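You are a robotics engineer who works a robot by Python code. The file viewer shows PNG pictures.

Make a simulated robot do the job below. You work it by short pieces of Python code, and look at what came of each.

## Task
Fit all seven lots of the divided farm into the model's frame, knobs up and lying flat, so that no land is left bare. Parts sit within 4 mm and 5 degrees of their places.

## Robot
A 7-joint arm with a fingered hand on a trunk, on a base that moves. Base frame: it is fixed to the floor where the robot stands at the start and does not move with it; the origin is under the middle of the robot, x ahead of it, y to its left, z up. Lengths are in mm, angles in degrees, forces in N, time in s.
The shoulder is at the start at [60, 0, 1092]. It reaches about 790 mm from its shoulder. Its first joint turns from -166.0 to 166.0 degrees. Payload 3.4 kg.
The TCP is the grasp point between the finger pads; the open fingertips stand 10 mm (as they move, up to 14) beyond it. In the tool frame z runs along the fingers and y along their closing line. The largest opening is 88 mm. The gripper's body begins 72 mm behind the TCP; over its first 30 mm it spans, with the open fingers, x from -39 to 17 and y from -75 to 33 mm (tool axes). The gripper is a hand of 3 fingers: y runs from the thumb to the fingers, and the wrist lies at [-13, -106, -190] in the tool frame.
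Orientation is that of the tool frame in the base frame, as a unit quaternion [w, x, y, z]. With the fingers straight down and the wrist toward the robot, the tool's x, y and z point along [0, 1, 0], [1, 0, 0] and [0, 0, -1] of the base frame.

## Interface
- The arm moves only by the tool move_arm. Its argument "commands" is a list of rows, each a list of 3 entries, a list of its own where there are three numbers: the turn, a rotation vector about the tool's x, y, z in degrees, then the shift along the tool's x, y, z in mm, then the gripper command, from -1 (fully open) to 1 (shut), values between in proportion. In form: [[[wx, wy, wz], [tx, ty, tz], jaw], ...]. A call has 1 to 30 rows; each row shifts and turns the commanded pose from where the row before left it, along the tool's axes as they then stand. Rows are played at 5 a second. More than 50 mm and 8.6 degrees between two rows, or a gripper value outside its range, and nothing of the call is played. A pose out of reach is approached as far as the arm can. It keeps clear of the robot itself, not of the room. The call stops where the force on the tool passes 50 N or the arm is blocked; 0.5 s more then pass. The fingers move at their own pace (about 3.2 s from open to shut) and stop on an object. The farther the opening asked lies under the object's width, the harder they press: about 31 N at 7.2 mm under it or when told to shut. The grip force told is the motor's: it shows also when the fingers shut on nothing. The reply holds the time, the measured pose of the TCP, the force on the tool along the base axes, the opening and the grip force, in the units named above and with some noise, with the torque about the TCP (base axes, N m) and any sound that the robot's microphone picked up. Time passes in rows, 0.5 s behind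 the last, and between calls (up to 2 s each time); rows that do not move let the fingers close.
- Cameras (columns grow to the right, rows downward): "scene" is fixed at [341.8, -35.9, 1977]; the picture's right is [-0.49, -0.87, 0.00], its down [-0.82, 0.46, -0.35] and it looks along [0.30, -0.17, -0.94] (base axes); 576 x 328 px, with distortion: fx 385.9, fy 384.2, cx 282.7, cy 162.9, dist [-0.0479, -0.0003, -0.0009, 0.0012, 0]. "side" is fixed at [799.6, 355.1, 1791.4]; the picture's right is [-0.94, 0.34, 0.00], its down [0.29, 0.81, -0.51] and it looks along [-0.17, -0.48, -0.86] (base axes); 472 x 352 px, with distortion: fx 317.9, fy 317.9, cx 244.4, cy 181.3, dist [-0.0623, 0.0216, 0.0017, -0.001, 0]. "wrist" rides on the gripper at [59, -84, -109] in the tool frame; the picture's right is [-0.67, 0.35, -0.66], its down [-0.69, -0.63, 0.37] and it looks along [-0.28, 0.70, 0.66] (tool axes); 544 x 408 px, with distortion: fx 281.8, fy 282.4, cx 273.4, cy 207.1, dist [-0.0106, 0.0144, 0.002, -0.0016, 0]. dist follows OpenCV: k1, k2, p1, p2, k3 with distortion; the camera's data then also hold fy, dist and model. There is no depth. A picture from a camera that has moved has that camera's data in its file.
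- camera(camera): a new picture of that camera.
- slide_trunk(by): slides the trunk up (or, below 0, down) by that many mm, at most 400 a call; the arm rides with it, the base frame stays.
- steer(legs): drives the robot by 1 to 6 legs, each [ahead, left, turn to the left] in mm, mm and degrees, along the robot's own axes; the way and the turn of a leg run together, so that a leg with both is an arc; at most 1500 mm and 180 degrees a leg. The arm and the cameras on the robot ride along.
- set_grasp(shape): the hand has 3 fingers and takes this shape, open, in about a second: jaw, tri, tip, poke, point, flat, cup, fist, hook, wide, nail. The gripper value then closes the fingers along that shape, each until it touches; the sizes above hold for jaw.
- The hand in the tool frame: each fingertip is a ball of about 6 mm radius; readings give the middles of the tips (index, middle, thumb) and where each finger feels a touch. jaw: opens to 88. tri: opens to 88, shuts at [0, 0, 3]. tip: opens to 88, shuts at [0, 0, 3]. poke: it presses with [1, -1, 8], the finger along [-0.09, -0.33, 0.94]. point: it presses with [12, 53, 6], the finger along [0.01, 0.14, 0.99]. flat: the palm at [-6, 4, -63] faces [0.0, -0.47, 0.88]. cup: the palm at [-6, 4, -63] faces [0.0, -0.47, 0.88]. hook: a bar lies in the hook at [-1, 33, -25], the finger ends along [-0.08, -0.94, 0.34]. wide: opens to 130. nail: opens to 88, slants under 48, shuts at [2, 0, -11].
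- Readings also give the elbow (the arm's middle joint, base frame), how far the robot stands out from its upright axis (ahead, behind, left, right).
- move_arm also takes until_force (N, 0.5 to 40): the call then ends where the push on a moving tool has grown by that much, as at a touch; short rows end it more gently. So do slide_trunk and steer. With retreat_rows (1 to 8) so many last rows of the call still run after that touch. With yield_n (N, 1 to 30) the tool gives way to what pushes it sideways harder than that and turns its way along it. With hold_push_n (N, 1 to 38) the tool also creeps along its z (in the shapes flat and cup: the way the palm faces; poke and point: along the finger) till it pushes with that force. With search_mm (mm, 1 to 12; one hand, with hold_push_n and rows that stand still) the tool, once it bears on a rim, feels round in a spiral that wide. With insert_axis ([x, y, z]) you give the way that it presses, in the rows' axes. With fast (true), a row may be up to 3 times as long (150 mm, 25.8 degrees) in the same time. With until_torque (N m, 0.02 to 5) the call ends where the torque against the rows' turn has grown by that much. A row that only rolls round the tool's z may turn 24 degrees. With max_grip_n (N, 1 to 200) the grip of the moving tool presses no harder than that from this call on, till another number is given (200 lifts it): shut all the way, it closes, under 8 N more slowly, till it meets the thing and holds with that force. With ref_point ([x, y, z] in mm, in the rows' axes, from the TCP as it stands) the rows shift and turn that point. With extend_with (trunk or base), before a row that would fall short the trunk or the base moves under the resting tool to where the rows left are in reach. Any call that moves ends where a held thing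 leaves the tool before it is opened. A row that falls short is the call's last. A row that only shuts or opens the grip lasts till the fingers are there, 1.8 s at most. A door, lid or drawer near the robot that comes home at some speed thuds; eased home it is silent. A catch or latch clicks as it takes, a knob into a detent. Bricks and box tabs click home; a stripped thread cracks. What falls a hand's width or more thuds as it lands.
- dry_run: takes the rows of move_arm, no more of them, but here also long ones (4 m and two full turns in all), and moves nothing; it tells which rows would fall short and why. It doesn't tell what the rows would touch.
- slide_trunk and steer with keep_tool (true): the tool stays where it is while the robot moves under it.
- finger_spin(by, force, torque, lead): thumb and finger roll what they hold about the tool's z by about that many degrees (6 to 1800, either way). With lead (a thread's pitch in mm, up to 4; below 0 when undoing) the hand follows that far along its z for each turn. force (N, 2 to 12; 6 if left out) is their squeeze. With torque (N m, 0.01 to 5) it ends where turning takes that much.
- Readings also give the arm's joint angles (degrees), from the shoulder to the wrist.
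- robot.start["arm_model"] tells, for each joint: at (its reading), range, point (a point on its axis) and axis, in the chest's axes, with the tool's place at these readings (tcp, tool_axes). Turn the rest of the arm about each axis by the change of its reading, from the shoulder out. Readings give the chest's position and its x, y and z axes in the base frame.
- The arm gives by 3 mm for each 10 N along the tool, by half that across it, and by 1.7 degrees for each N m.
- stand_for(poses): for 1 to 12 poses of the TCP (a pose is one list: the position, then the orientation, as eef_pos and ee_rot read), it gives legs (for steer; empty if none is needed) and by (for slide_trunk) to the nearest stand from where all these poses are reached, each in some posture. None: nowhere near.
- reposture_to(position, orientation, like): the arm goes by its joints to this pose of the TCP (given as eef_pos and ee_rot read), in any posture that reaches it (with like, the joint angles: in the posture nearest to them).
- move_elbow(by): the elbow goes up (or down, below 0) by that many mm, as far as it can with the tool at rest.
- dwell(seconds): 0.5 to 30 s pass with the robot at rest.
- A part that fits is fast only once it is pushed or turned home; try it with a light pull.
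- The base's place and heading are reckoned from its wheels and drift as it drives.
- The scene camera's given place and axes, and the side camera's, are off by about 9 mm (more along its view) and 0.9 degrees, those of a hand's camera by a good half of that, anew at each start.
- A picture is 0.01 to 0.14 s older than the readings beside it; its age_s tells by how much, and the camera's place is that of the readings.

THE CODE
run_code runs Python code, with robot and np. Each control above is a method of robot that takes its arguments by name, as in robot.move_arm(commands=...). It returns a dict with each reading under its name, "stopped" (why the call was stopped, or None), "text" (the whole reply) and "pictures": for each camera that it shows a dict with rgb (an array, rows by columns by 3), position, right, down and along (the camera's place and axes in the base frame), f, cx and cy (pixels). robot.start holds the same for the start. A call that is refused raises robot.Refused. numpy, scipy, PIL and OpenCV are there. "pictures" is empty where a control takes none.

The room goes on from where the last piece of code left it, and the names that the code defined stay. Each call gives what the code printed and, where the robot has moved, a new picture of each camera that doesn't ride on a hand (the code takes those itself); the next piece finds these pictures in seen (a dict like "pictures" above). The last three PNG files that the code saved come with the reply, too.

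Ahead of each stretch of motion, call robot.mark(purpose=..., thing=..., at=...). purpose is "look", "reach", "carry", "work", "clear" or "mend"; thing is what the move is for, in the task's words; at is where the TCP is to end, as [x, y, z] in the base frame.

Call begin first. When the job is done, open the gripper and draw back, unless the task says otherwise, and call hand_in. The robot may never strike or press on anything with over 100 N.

Request:
begin()

```text
The code runs in /workdir/runs/start0.
time: 0.0
eef_pos: [225.4, -306.9, 1174.9]
ee_rot: [0.0, 0.707, 0.707, 0.0]
contact_force: [-0.4, -0.4, -0.3]
moment: [-0.01, 0.01, 0.01]
width: 87.6
gripper_force: 0.1
shape: jaw
fingertips: [[6.0, 49.3, 1.9], [-9.3, 49.6, 2.9], [0.5, -49.8, 0.7]]
joint angles: [5.1, -13.1, -64.7, 98.8, 23.7, 74.8, -74.5]
elbow: [13.5, -27.4, 1352.4]
trunk travel left (down, up): [-565.0, 25.0]
robot x, y, heading: [-1.5, 1.1, 0.2]
stands out: [289.0, 245.0, 239.0, 363.0]
chest position: [-1.0, -0.2, 1091.3]
chest axes: [[1.0, 0.0, 0.0009], [0.0, 1.0, -0.0001], [-0.0009, 0.0001, 1.0]]
at 0 s; pictures: scene, side
```

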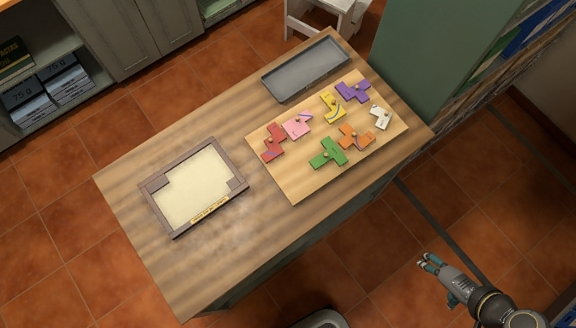

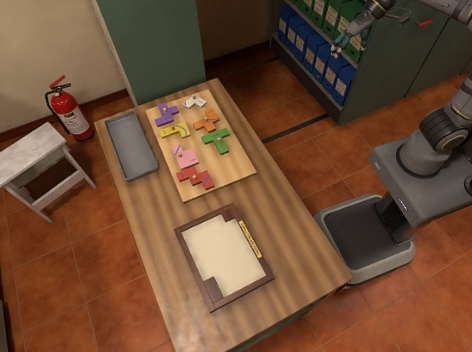

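```python
from PIL import Image
import cv2
print(robot.start.keys())
for k,v in robot.start.items():
    if k not in('pictures','text'): print(k,v)
P=robot.start['pictures']
for k,v in P.items():
    print(k,{a:b for a,b in v.items() if a!='rgb'})
def up(rgb,box,s,name,interp=cv2.INTER_CUBIC):
    x0,y0,x1,y1=box
    im=cv2.resize(np.ascontiguousarray(rgb[y0:y1,x0:x1]),None,fx=s,fy=s,interpolation=interp)
    Image.fromarray(np.clip(im,0,255).astype(np.uint8)).save(name)
up(P['scene']['rgb'],(230,55,420,215),6,'a.png')
up(P['scene']['rgb'],(125,125,265,250),7,'b.png')
up(P['side']['rgb'],(135,80,265,210),7,'c.png')
```

```text
dict_keys(['stopped', 'text', 'time', 'eef_pos', 'ee_rot', 'contact_force', 'moment', 'width', 'gripper_force', 'shape', 'fingertips', 'joint angles', 'elbow', 'trunk travel left (down, up)', 'robot x, y, heading', 'stands out', 'chest position', 'chest axes', 'pictures', 'arm_model'])
stopped None
time 0.0
eef_pos [225.4, -306.9, 1174.9]
ee_rot [0.0, 0.707, 0.707, 0.0]
contact_force [-0.4, -0.4, -0.3]
moment [-0.01, 0.01, 0.01]
width 87.6
gripper_force 0.1
shape jaw
fingertips [[6.0, 49.3, 1.9], [-9.3, 49.6, 2.9], [0.5, -49.8, 0.7]]
joint angles [5.1, -13.1, -64.7, 98.8, 23.7, 74.8, -74.5]
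elbow [13.5, -27.4, 1352.4]
trunk travel left (down, up) [-565.0, 25.0]
robot x, y, heading [-1.5, 1.1, 0.2]
stands out [289.0, 245.0, 239.0, 363.0]
chest position [-1.0, -0.2, 1091.3]
chest axes [[1.0, 0.0, 0.0009], [0.0, 1.0, -0.0001], [-0.0009, 0.0001, 1.0]]
arm_model {'at': [5.14, -13.06, -64.74, 98.81, 23.69, 74.83, -74.53], 'range': [[-164.0, 164.0], [-84.0, 118.0], [-147.0, 147.0], [2.0, 147.0], [-164.0, 164.0], [-115.0, 115.0], [-172.0, 172.0]], 'point': [[60.8, -0.1, -153.2], [61.0, -0.1, 0.3], [43.5, 1.5, 76.4], [14.0, -27.0, 257.3], [44.3, -123.7, 285.4], [121.1, -320.1, 273.9], [163.1, -320.1, 217.9]], 'axis': [[-0.0009, 0.0001, -1.0], [0.0896, 0.996, 0.0], [-0.2242, 0.0201, 0.9743], [0.9159, 0.3461, 0.2036], [0.3635, -0.93, -0.0544], [0.7701, 0.2671, 0.5793], [0.601, 0.0004, -0.7992]], 'slides': [False, False, False, False, False, False, False], 'tcp': [226.8, -307.4, 84.0], 'tool_axes': [[-0.0005, 1.0, 0.0001], [1.0, 0.0005, -0.001], [-0.001, 0.0001, -1.0]]}
scene {'position': array([ 341.8,  -35.9, 1977. ]), 'right': array([-0.4874, -0.8732,  0.    ]), 'down': array([-0.8182,  0.4567, -0.3492]), 'along': array([ 0.3049, -0.1702, -0.937 ]), 'f': 385.9, 'cx': 282.7, 'cy': 162.9, 'fy': 384.2, 'dist': array([-0.0479, -0.0003, -0.0009,  0.0012,  0.    ]), 'model': 'radial', 'age_s': 0.029}
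wrist {'position': array([ 140.8, -247.3, 1284.8]), 'right': array([ 0.3486, -0.6701,  0.6553]), 'down': array([-0.6287, -0.6858, -0.3667]), 'along': array([ 0.6951, -0.2841, -0.6603]), 'f': 281.8, 'cx': 273.4, 'cy': 207.1, 'fy': 282.4, 'dist': array([-0.0106,  0.0144,  0.002 , -0.0016,  0.    ]), 'model': 'radial', 'age_s': 0.038}
side {'position': array([ 799.6,  355.1, 1791.4]), 'right': array([-0.9403,  0.3404,  0.    ]), 'down': array([ 0.2926,  0.8081, -0.5112]), 'along': array([-0.174 , -0.4807, -0.8594]), 'f': 317.9, 'cx': 244.4, 'cy': 181.3, 'fy': 317.9, 'dist': array([-0.0623,  0.0216,  0.0017, -0.001 ,  0.    ]), 'model': 'radial', 'age_s': 0.033}
at 0 s; pictures: a.png, b.png, c.png
```

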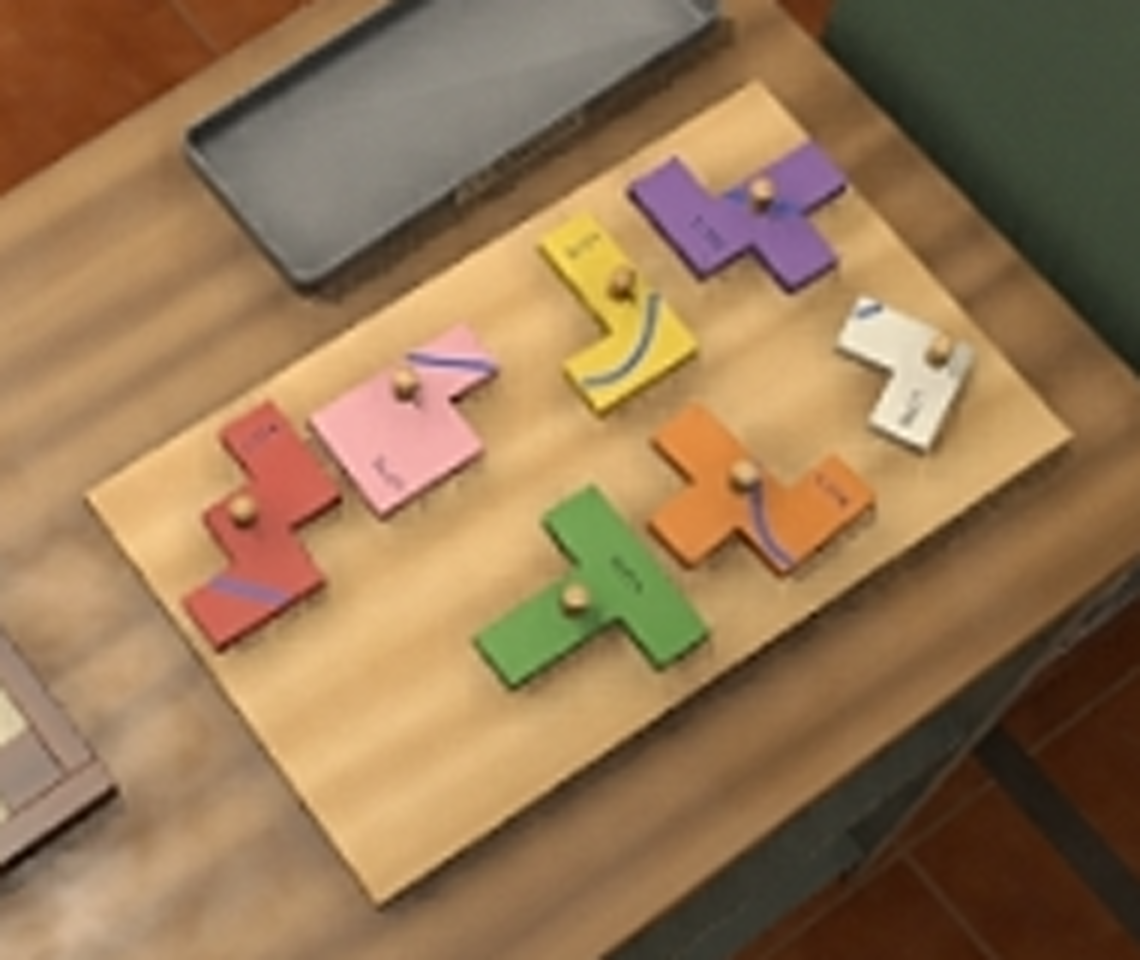

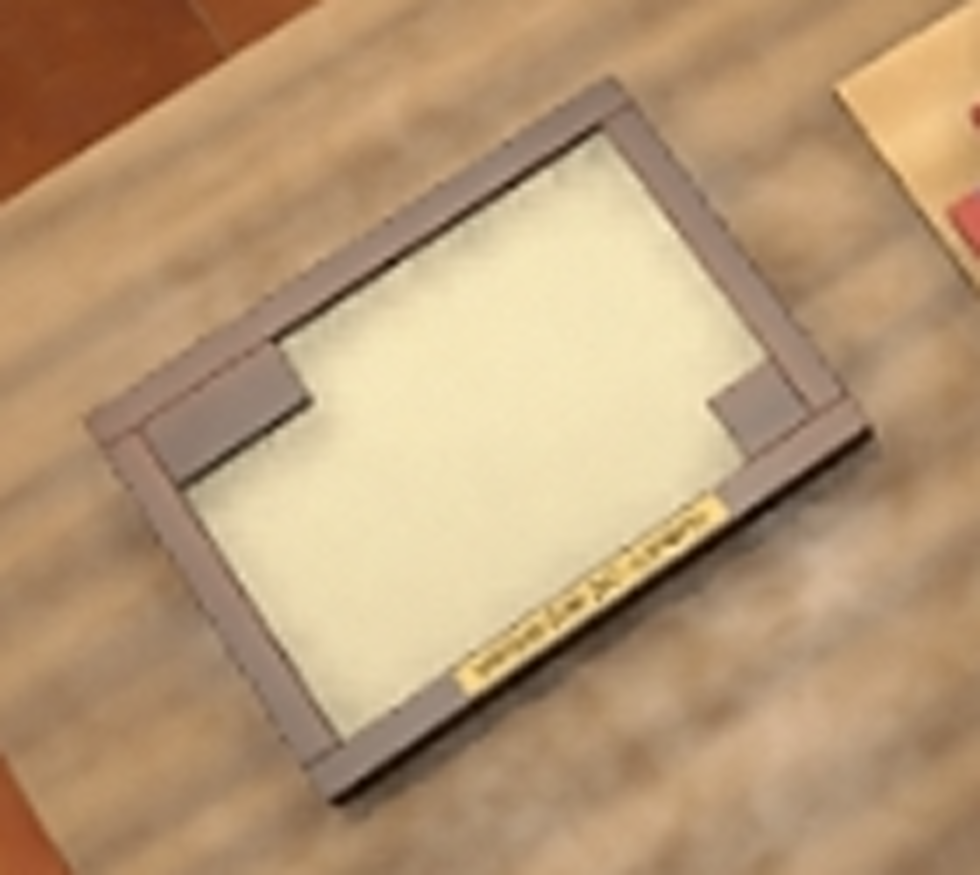

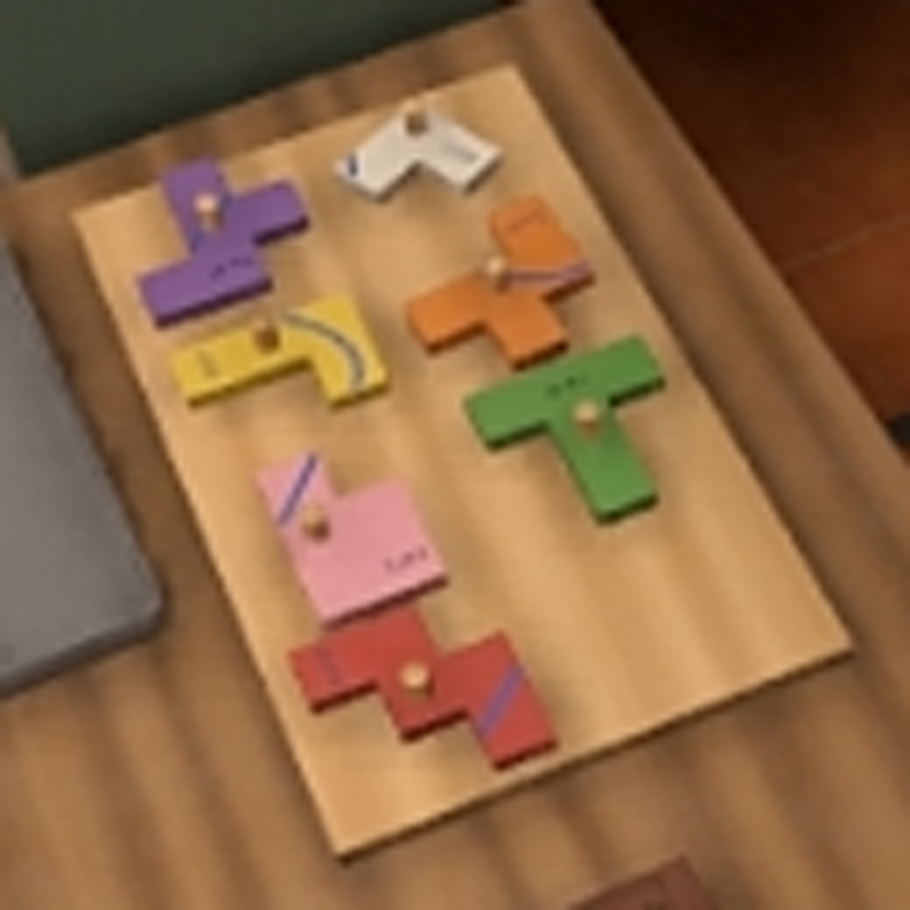

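```python
def cam_R(c): 
    R=np.array([c['right'],c['down'],c['along']],float)
    u,s,vt=np.linalg.svd(R); return u@vt
def cam_K(c): return np.array([[c['f'],0,c['cx']],[0,c.get('fy',c['f']),c['cy']],[0,0,1.]])
def project(c,X):
    X=np.atleast_2d(np.asarray(X,float)); Y=(X-c['position'])@cam_R(c).T
    x=Y[:,0]/Y[:,2]; y=Y[:,1]/Y[:,2]; k1,k2,p1,p2,k3=c['dist']; r2=x*x+y*y
    d=1+k1*r2+k2*r2*r2+k3*r2**3
    xd=x*d+2*p1*x*y+p2*(r2+2*x*x); yd=y*d+p1*(r2+2*y*y)+2*p2*x*y
    return np.stack([c['f']*xd+c['cx'],c['fy']*yd+c['cy']],1)
def ray(c,uv):
    uv=np.atleast_2d(np.asarray(uv,float))
    n=cv2.undistortPoints(uv[:,None,:],cam_K(c),np.array(c['dist'],float))[:,0]
    d=np.c_[n,np.ones(len(n))]@cam_R(c); return d/np.linalg.norm(d,axis=1)[:,None]
def onplane(c,uv,z):
    d=ray(c,uv); t=(z-c['position'][2])/d[:,2]; return c['position']+d*t[:,None]
def tri(obs):
    A=np.zeros((3,3));b=np.zeros(3)
    for c,uv in obs:
        d=ray(c,uv)[0];M=np.eye(3)-np.outer(d,d);A+=M;b+=M@c['position']
    X=np.linalg.solve(A,b)
    return X,[float(np.linalg.norm(project(c,X)[0]-uv)) for c,uv in obs]
def avgpic(name,n=8):
    L=[robot.camera(camera=name)['pictures'][name] for i in range(n)]
    c=dict(L[-1]); c['rgb']=np.mean([l['rgb'].astype(np.float32) for l in L],0)
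    for k in('position','right','down','along'): c[k]=np.mean([l[k] for l in L],0)
    return c
r=robot.camera(camera='scene'); print(r['text'])
S0=avgpic('scene',10); D0=avgpic('side',10)
r=robot.camera(camera='wrist'); print(r['text']); Image.fromarray(r['pictures']['wrist']['rgb']).save('w.png')
def a2s(x,y): return (230+(x+.5)/6-.5,55+(y+.5)/6-.5)
def c2d(x,y): return (135+(x+.5)/7-.5,80+(y+.5)/7-.5)
pairs={'red':((243,510),(416,677)),'pink':((404,382),(315,520)),'yellow':((622,281),(265,336)),'purple':((762,190),(207,205)),'white':((939,349),(416,120)),'orange':((744,473),(497,268)),'green':((575,598),(586,415)),
'b1':((85,497),(340,858)),'b2':((379,905),(853,648)),'b3':((1072,435),(514,64)),'b4':((755,80),(72,215)),'g1':((473,641),(601,516)),'g2':((511,686),(657,496)),'g3':((708,631),(641,335)),'g4':((592,484),(464,402))}
for k,(a,b) in pairs.items():
    X,e=tri([(S0,a2s(*a)),(D0,c2d(*b))]); print(k,X.round(1),np.round(e,1))
up(D0['rgb'],(165,195,285,320),7,'c.png')
```

```text
taken
taken
red [ 773.9 -230.7  892. ] [2.7 2.5]
pink [ 797.5 -339.2  890.1] [2.8 2.6]
yellow [ 794.5 -471.8  884.4] [3.2 2.8]
purple [ 802.5 -564.7  894.2] [2.7 2.3]
white [ 677.2 -595.3  888.2] [3.1 2.5]
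orange [ 665.6 -464.1  894.9] [2.8 2.3]
green [ 650.  -353.4  892.3] [2.6 2.2]
b1 [ 833.5 -166.9  860.3] [2.8 2.7]
b2 [ 565.5 -191.7  863.7] [3.  2.6]
b3 [ 607.3 -639.   868.8] [2.8 2.2]
b4 [ 876.8 -614.7  865.1] [2.8 2.5]
g1 [ 659.7 -300.6  877.1] [2.6 2.2]
g2 [ 629.3 -304.7  875.5] [2.9 2.4]
g3 [ 604.7 -405.8  879.8] [2.9 2.4]
g4 [ 705.2 -399.6  873.5] [2.9 2.5]
at 0 s; pictures: w.png, c.png
```

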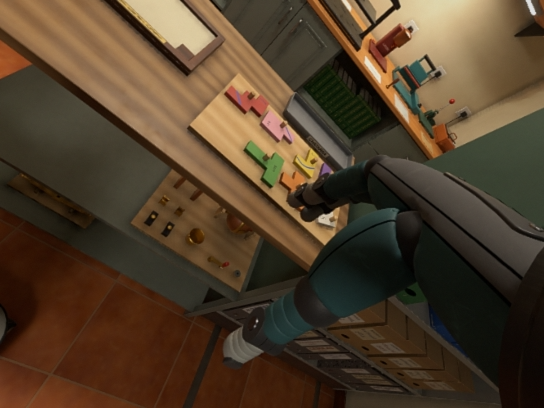

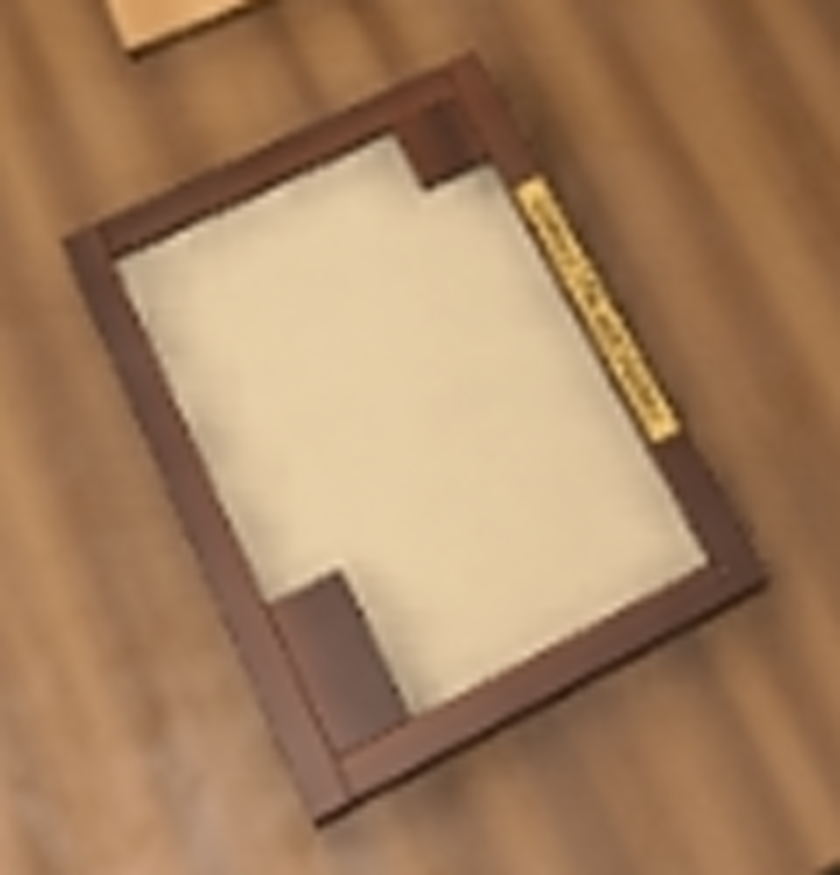

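```python
def ortho(c,z,xr,yr,s=2,grid=50,name=None):
    xs=np.arange(xr[1],xr[0],-1/s); ys=np.arange(yr[1],yr[0],-1/s)
    Y,X=np.meshgrid(ys,xs)
    Pw=np.stack([X.ravel(),Y.ravel(),np.full(X.size,z)],1)
    uv=project(c,Pw).astype(np.float32)
    dep=(Pw-c['position'])@cam_R(c).T
    bad=(dep[:,2]<1)|(np.hypot(dep[:,0],dep[:,1])>1.4*dep[:,2]); uv[bad]=-10
    im=cv2.remap(c['rgb'].astype(np.float32),uv[:,0].reshape(X.shape),uv[:,1].reshape(X.shape),cv2.INTER_CUBIC)
    im=np.clip(im,0,255).astype(np.uint8)
    if grid:
        for x in np.arange(np.ceil(xr[0]/grid)*grid,xr[1],grid):
            v=int((xr[1]-x)*s); cv2.line(im,(0,v),(12,v),(0,255,255),1); cv2.putText(im,str(int(x)),(14,v+4),0,.4,(0,255,255))
        for y in np.arange(np.ceil(yr[0]/grid)*grid,yr[1],grid):
            u=int((yr[1]-y)*s); cv2.line(im,(u,0),(u,12),(0,255,255),1); cv2.putText(im,str(int(y)),(u-14,24),0,.4,(0,255,255))
    if name: Image.fromarray(im).save(name)
    return im
ortho(S0,876,(540,900),(-660,-140),2.5,name='a.png')
ortho(S0,876,(560,860),(-160,200),3,name='b.png')
ortho(S0,862,(300,1200),(-900,500),0.8,grid=100,name='c.png');
```

```text
at 0 s; pictures: a.png, b.png, c.png
```

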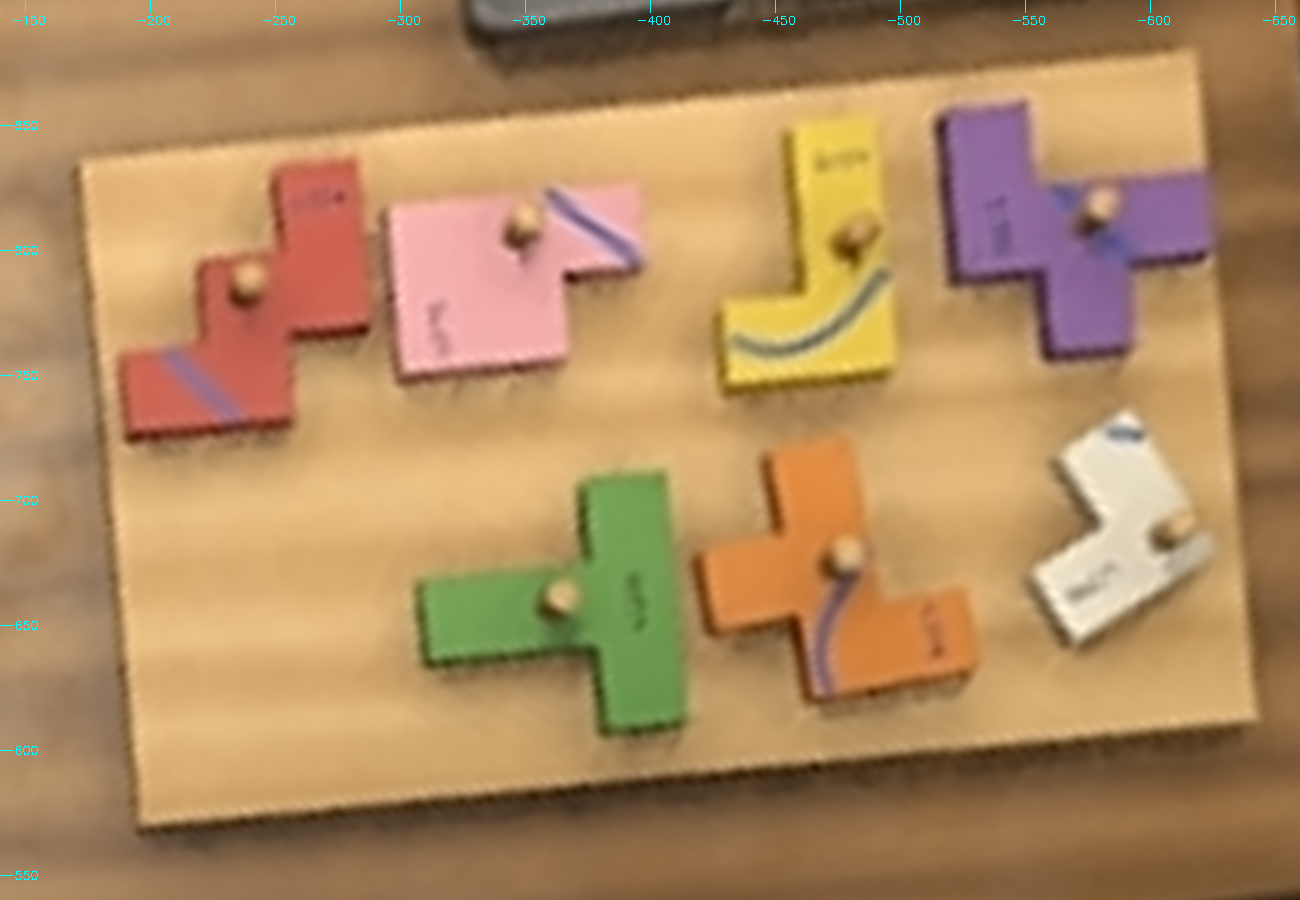

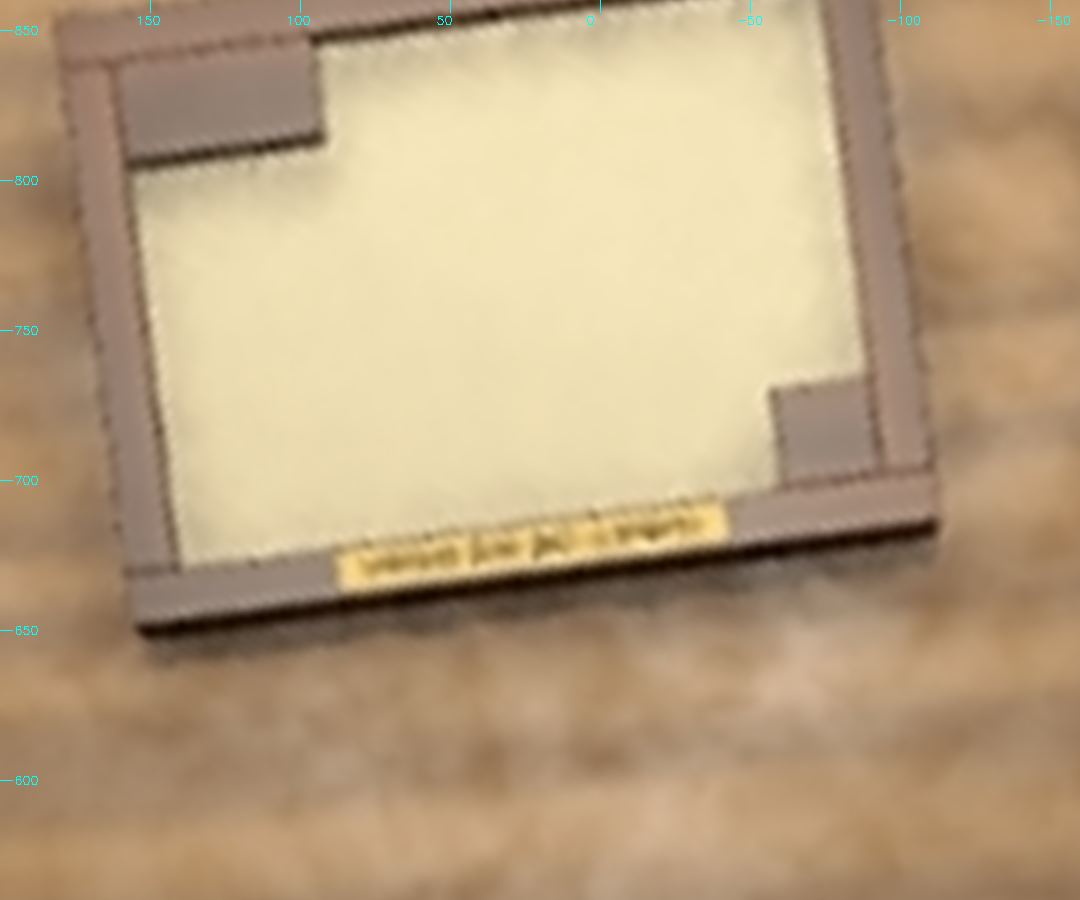

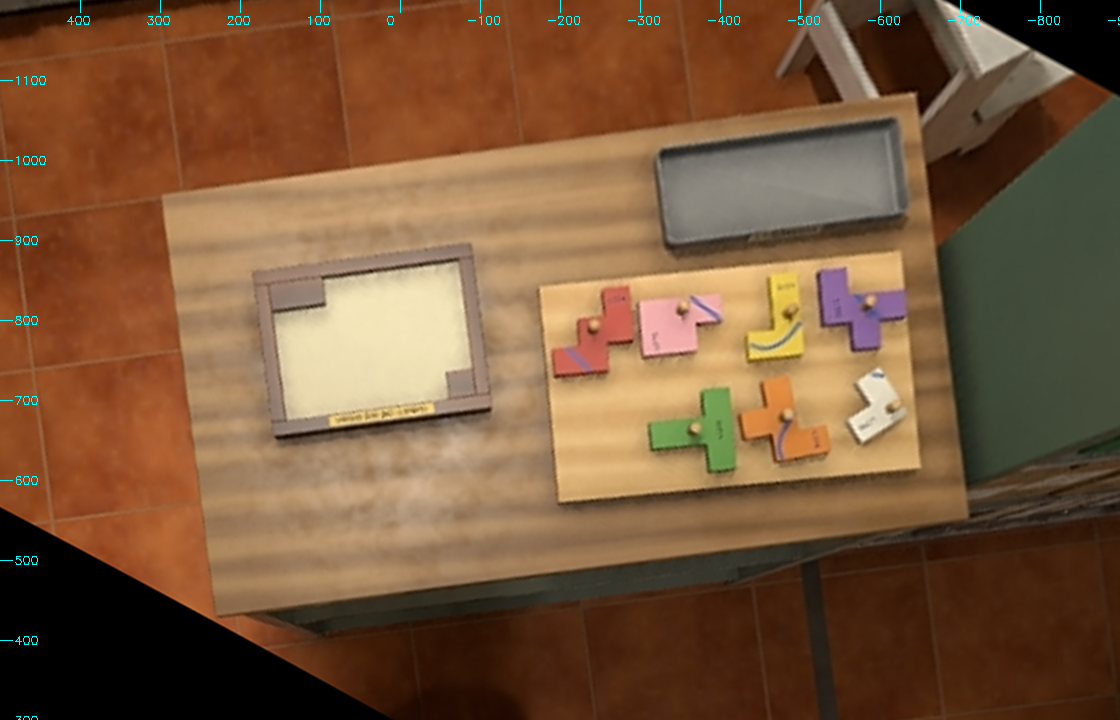

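```python
SH={'red':[(0,0),(1,0),(1,1),(2,1),(2,2)],'pink':[(0,0),(1,0),(0,1),(1,1),(2,1)],'yellow':[(0,0),(1,0),(1,1),(1,2)],
'purple':[(0,2),(0,1),(1,1),(2,1),(1,0)],'green':[(0,1),(1,1),(2,0),(2,1),(2,2)],'orange':[(1,2),(0,1),(1,1),(1,0),(2,0)],'white':[(0,0),(1,0),(1,1)]}
FREE={(i,j) for i in range(7) for j in range(5)}-{(0,4),(1,4),(6,0)}
def rotc(c,k):
    x,y=c[0]+.5,c[1]+.5
    for _ in range(k): x,y=-y,x
    return (int(round(x-.5)),int(round(y-.5)))
PL={n:[(k,dx,dy,frozenset((rotc(c,k)[0]+dx,rotc(c,k)[1]+dy) for c in s)) for k in range(4) for dx in range(-4,12) for dy in range(-4,12)] for n,s in SH.items()}
PL={n:[p for p in l if p[3]<=FREE] for n,l in PL.items()}
sols=[]
def rec(free,left,cur):
    if not free: sols.append(dict(cur));return
    c=min(free)
    for n in left:
        for p in PL[n]:
            if c in p[3] and p[3]<=free: rec(free-p[3],left-{n},cur+[(n,p)])
rec(frozenset(FREE),set(SH),[])
for s in sols:
    print({n:p[:3] for n,p in s.items()})
    for j in range(4,-1,-1):
        print(' '.join(next((n[:3] for n,p in s.items() if (i,j) in p[3]),'###') for i in range(7)))
up(S0['rgb'],(0,0,576,328),2.4,'a.png'); up(D0['rgb'],(0,0,472,352),2.6,'b.png')
```

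```text
{'green': (3, 0, 3), 'yellow': (2, 2, 4), 'orange': (1, 5, 0), 'red': (0, 2, 2), 'white': (2, 4, 5), 'purple': (1, 7, 0), 'pink': (3, 5, 5)}
### ### whi whi red pin pin
yel yel whi red red pin pin
yel gre red red ora pur pin
yel gre ora ora ora pur pur
gre gre gre ora pur pur ###
at 0 s; pictures: a.png, b.png
```

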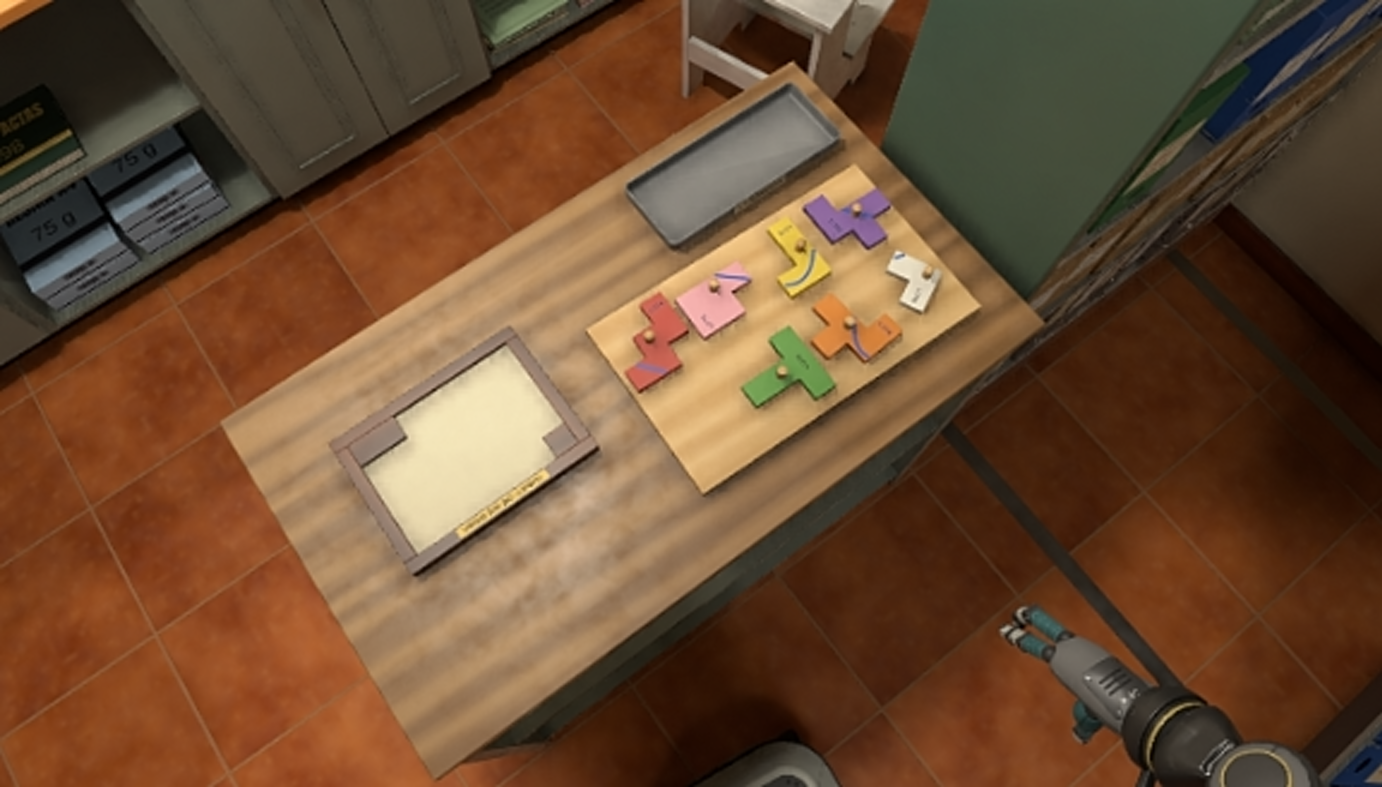

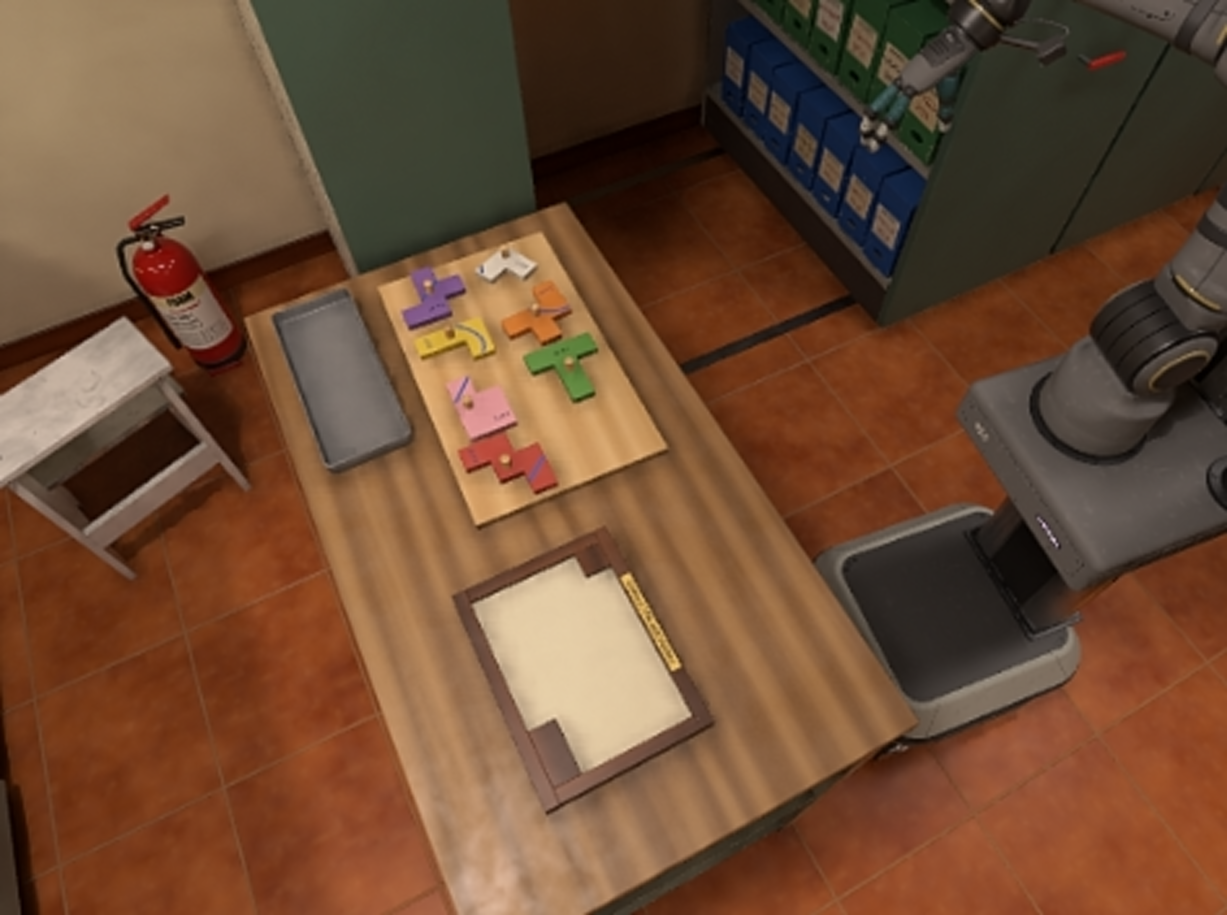

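```python
from scipy.spatial.transform import Rotation as Rot
from scipy.optimize import least_squares
SOL=sols[0]
AM=robot.start['arm_model']
Q0=np.array(AM['at']);PT=np.array(AM['point']);AX=np.array(AM['axis']);AX/=np.linalg.norm(AX,axis=1)[:,None];RG=np.array(AM['range'])
def rodr(a,t):
    K=np.array([[0,-a[2],a[1]],[a[2],0,-a[0]],[-a[1],a[0],0]]);return np.eye(3)+np.sin(t)*K+(1-np.cos(t))*K@K
def fk(q,allp=False):
    R=np.eye(3);t=np.zeros(3);pts=[]
    for i in range(7):
        pts.append(R@PT[i]+t)
        Ri=rodr(AX[i],np.radians(q[i]-Q0[i])); t=t+R@(PT[i]-Ri@PT[i]); R=R@Ri
    p=R@np.array(AM['tcp'])+t; Rt=R@np.array(AM['tool_axes']).T
    return (p,Rt,pts) if allp else (p,Rt)
for e in (2,10,20,30,40,50,60,80):
    q=Q0.copy();q[3]=e;p,R,pts=fk(q,True);print(e,np.linalg.norm(pts[5]-pts[1]).round(1))
W0=avgpic('wrist',8)
print({a:b for a,b in W0.items() if a!='rgb'})
for i in range(3):
    r=robot.camera(camera='wrist');print(r.keys(), r['pictures']['wrist']['position'],r['pictures']['wrist']['along'])
up(W0['rgb'],(0,0,544,408),2.4,'a.png'); up(W0['rgb'],(150,10,360,250),5,'b.png')
```

```text
2 572.1
10 574.8
20 574.3
30 569.4
40 560.3
50 546.9
60 529.4
80 482.5
{'position': array([ 140.8, -247.3, 1284.8]), 'right': array([ 0.3486, -0.6701,  0.6553]), 'down': array([-0.6287, -0.6858, -0.3667]), 'along': array([ 0.6951, -0.2841, -0.6603]), 'f': 281.8, 'cx': 273.4, 'cy': 207.1, 'fy': 282.4, 'dist': array([-0.0106,  0.0144,  0.002 , -0.0016,  0.    ]), 'model': 'radial', 'age_s': 0.038}
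dict_keys(['stopped', 'text', 'taken', 'pictures']) [ 140.8 -247.3 1284.8] [ 0.6951 -0.2841 -0.6603]
dict_keys(['stopped', 'text', 'taken', 'pictures']) [ 140.8 -247.3 1284.8] [ 0.6951 -0.2841 -0.6603]
dict_keys(['stopped', 'text', 'taken', 'pictures']) [ 140.8 -247.3 1284.8] [ 0.6951 -0.2841 -0.6603]
at 0 s; pictures: a.png, b.png
```

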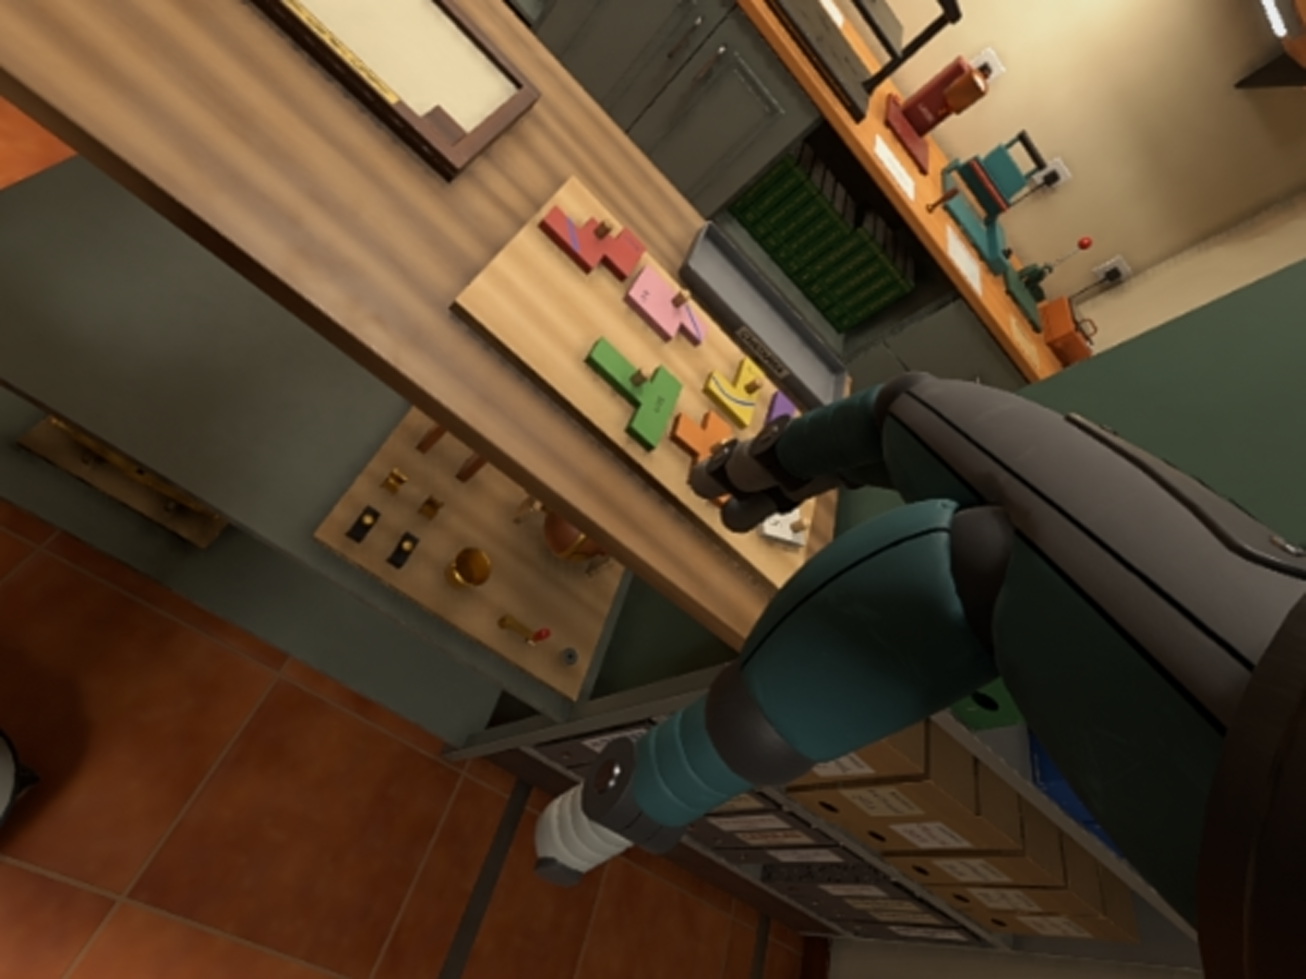

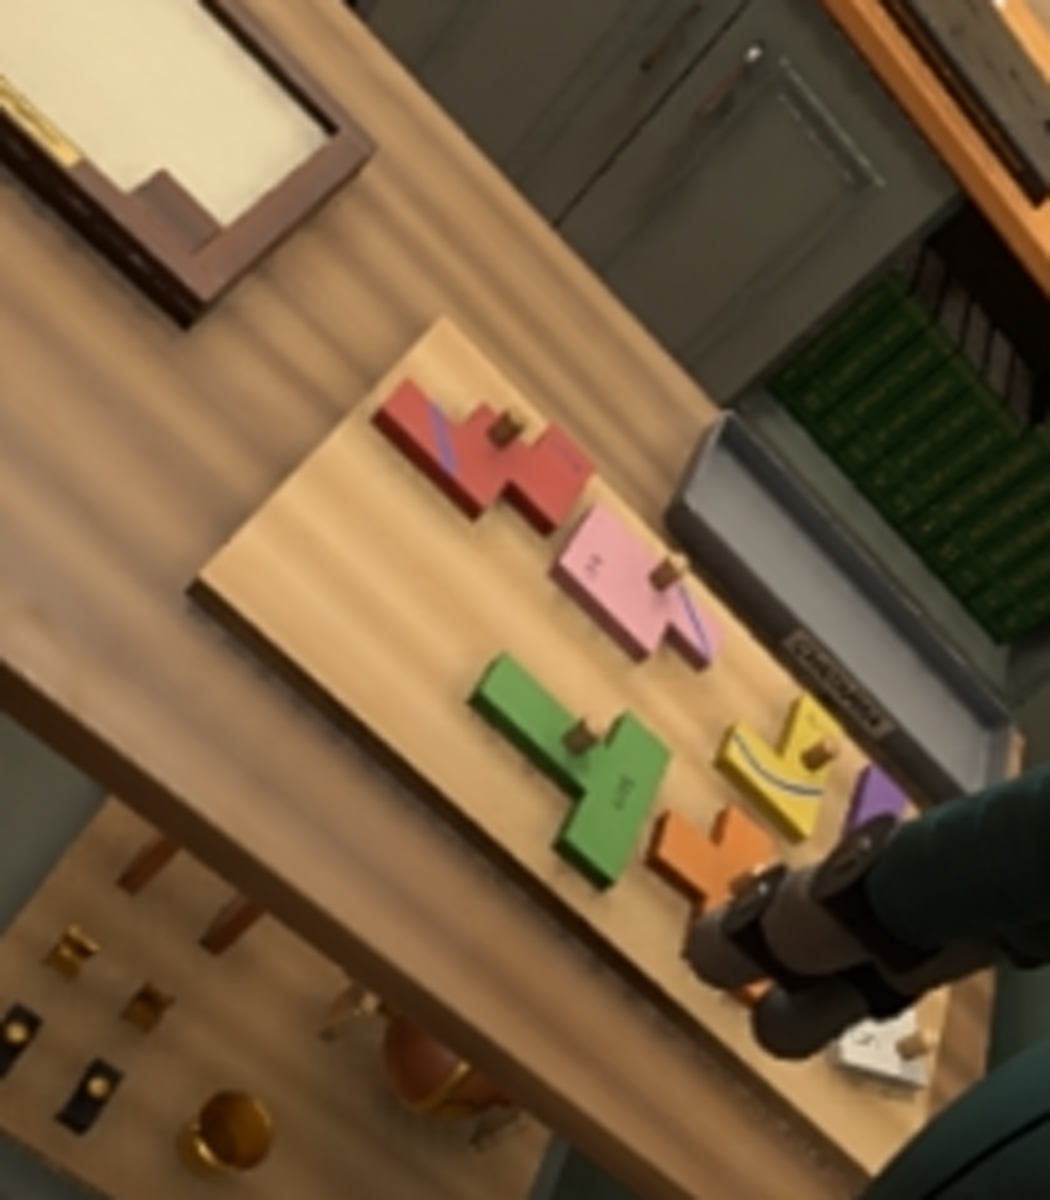

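```python
def zz(o,s): return lambda x,y:(o[0]+(x+.5)/s-.5,o[1]+(y+.5)/s-.5)
sa=zz((230,55),6);sb=zz((125,125),7);sf=zz((0,0),2.4);dc=zz((135,80),7);dd=zz((165,195),7);df=zz((0,0),2.6);wb=zz((150,10),5)
OB={ # name:(zgroup,{cam:uv})
'b1':('b',{'S':sa(85,497),'D':dc(340,856),'W':wb(443,315)}),'b2':('b',{'S':sa(379,905),'D':dc(853,646),'W':wb(194,578)}),
'b3':('b',{'S':sa(1072,435),'D':dc(514,64)}),'b4':('b',{'S':sa(755,80),'D':dc(72,215)}),
'f_fl':('f',{'S':sb(83,417),'D':dd(316,820)}),'f_fr':('f',{'S':sb(611,73),'D':dd(62,241),'W':wb(375,150)}),
'f_nr':('f',{'S':sb(868,425),'D':dd(472,47),'W':wb(205,303)}),'f_nl':('f',{'S':sb(330,797),'D':dd(768,572)}),
'f_n1':('f',{'S':sb(708,403),'W':wb(163,168)}),
'g1':('p',{'S':sa(473,641),'D':dc(601,514),'W':wb(505,652)}),'g2':('p',{'S':sa(511,684),'D':dc(657,494),'W':wb(479,692)}),
'g3':('p',{'S':sa(708,631),'D':dc(641,335),'W':wb(617,872)}),'g4':('p',{'S':sa(592,484),'D':dc(464,402),'W':wb(626,712)}),
'red':('k',{'S':sa(243,508),'D':dc(416,675),'W':wb(514,419)}),'pink':('k',{'S':sa(405,380),'D':dc(314,517),'W':wb(675,564)}),
'green':('k',{'S':sa(576,597),'D':dc(586,413),'W':wb(591,727)}),'yellow':('k',{'S':sa(625,279),'D':dc(264,329),'W':wb(829,746)}),
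'white':('k',{'S':sa(941,347),'D':dc(416,113),'W':wb(923,1040)}),'purple':('k',{'S':sa(763,189),'D':dc(207,204)}),'orange':('k',{'S':sa(745,472),'D':dc(497,265)}),
't_nl':('t',{'S':sf(437,779),'D':df(917,721)}),'t_nr':('t',{'S':sf(1044,322),'D':df(565,202)}),'t_fr':('t',{'S':sf(792,62),'D':df(245,317)})}
def corr(c,p):
    R=cam_R(c); c2=dict(c); c2['position']=c['position']+R.T@p[3:6]
    R2=Rot.from_rotvec(np.radians(p[:3])).as_matrix().T@R
    c2['right'],c2['down'],c2['along']=R2; return c2
names=list(OB);zg=['b','f','p','k','t']
x0=np.r_[np.zeros(18),[866,874,876,892,860],np.concatenate([onplane(S0,OB[n][1]['S'],870)[0,:2] for n in names])]
def res(x):
    C={'S':corr(S0,x[:6]),'D':corr(D0,x[6:12]),'W':corr(W0,x[12:18])}
    r=[x[:6]/[.55,.55,.55,5,5,8],x[6:12]/[.55,.55,.55,5,5,8],x[12:18]/[.3,.3,.3,3,3,4]]
    for i,n in enumerate(names):
        X=np.r_[x[23+2*i:25+2*i],x[18+zg.index(OB[n][0])]]
        for k,uv in OB[n][1].items(): r.append((project(C[k],X)[0]-uv)/.35)
    return np.concatenate(r)
o=least_squares(res,x0,loss='soft_l1');x=o.x
np.set_printoptions(suppress=True,precision=2,linewidth=160)
print(x[:18].reshape(3,6),dict(zip(zg,x[18:23].round(1))),np.sqrt(np.mean(o.fun**2)))
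sd=np.sqrt(np.diag(np.linalg.inv(o.jac.T@o.jac)));print(sd[18:27])
PT0={n:x[23+2*i:25+2*i] for i,n in enumerate(names)}
for n in names: print(n,PT0[n])
CC0=x[:18].copy();Z0=dict(zip(zg,x[18:23]))
S1=corr(S0,x[:6]);D1=corr(D0,x[6:12]);W1=corr(W0,x[12:18])
ortho(S1,Z0['p'],(540,900),(-660,-140),2.5,name='a.png')
ortho(S1,Z0['f'],(620,920),(-150,210),3,name='b.png')
ortho(D1,0,(-600,1400),(-1700,500),.5,grid=200,name='c.png');
```

```text
[[-0.56 -0.62 -0.28 -2.47  0.42  4.79]
 [-0.37 -0.27 -0.3  -1.99  0.04  0.93]
 [-0.3  -0.43  0.13  0.37  0.68 -2.21]] {'b': np.float64(862.8), 'f': np.float64(870.6), 'p': np.float64(876.6), 'k': np.float64(891.6), 't': np.float64(848.2)} 2.413951808846118
[6.61 6.51 6.58 6.54 7.3  6.52 5.13 4.87 4.39]
b1 [ 835.61 -152.82]
b2 [ 568.79 -180.61]
b3 [ 614.74 -625.33]
b4 [ 881.87 -596.56]
f_fl [849.65 201.46]
f_fr [886.35 -67.77]
f_nr [684.96 -95.87]
f_nl [648.04 171.4 ]
f_n1 [727.66 -38.95]
g1 [ 664.06 -288.96]
g2 [ 633.33 -292.02]
g3 [ 611.06 -392.82]
g4 [ 711.94 -375.7 ]
red [ 777.38 -217.44]
pink [ 801.41 -324.68]
green [ 654.35 -340.06]
yellow [ 797.76 -454.01]
white [ 682.11 -578.84]
purple [ 807.87 -548.89]
orange [ 671.23 -451.35]
t_nl [426.34 246.64]
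t_nr [ 557.19 -693.78]
t_fr [1084.41 -620.74]
at 0 s; pictures: a.png, b.png, c.png
```

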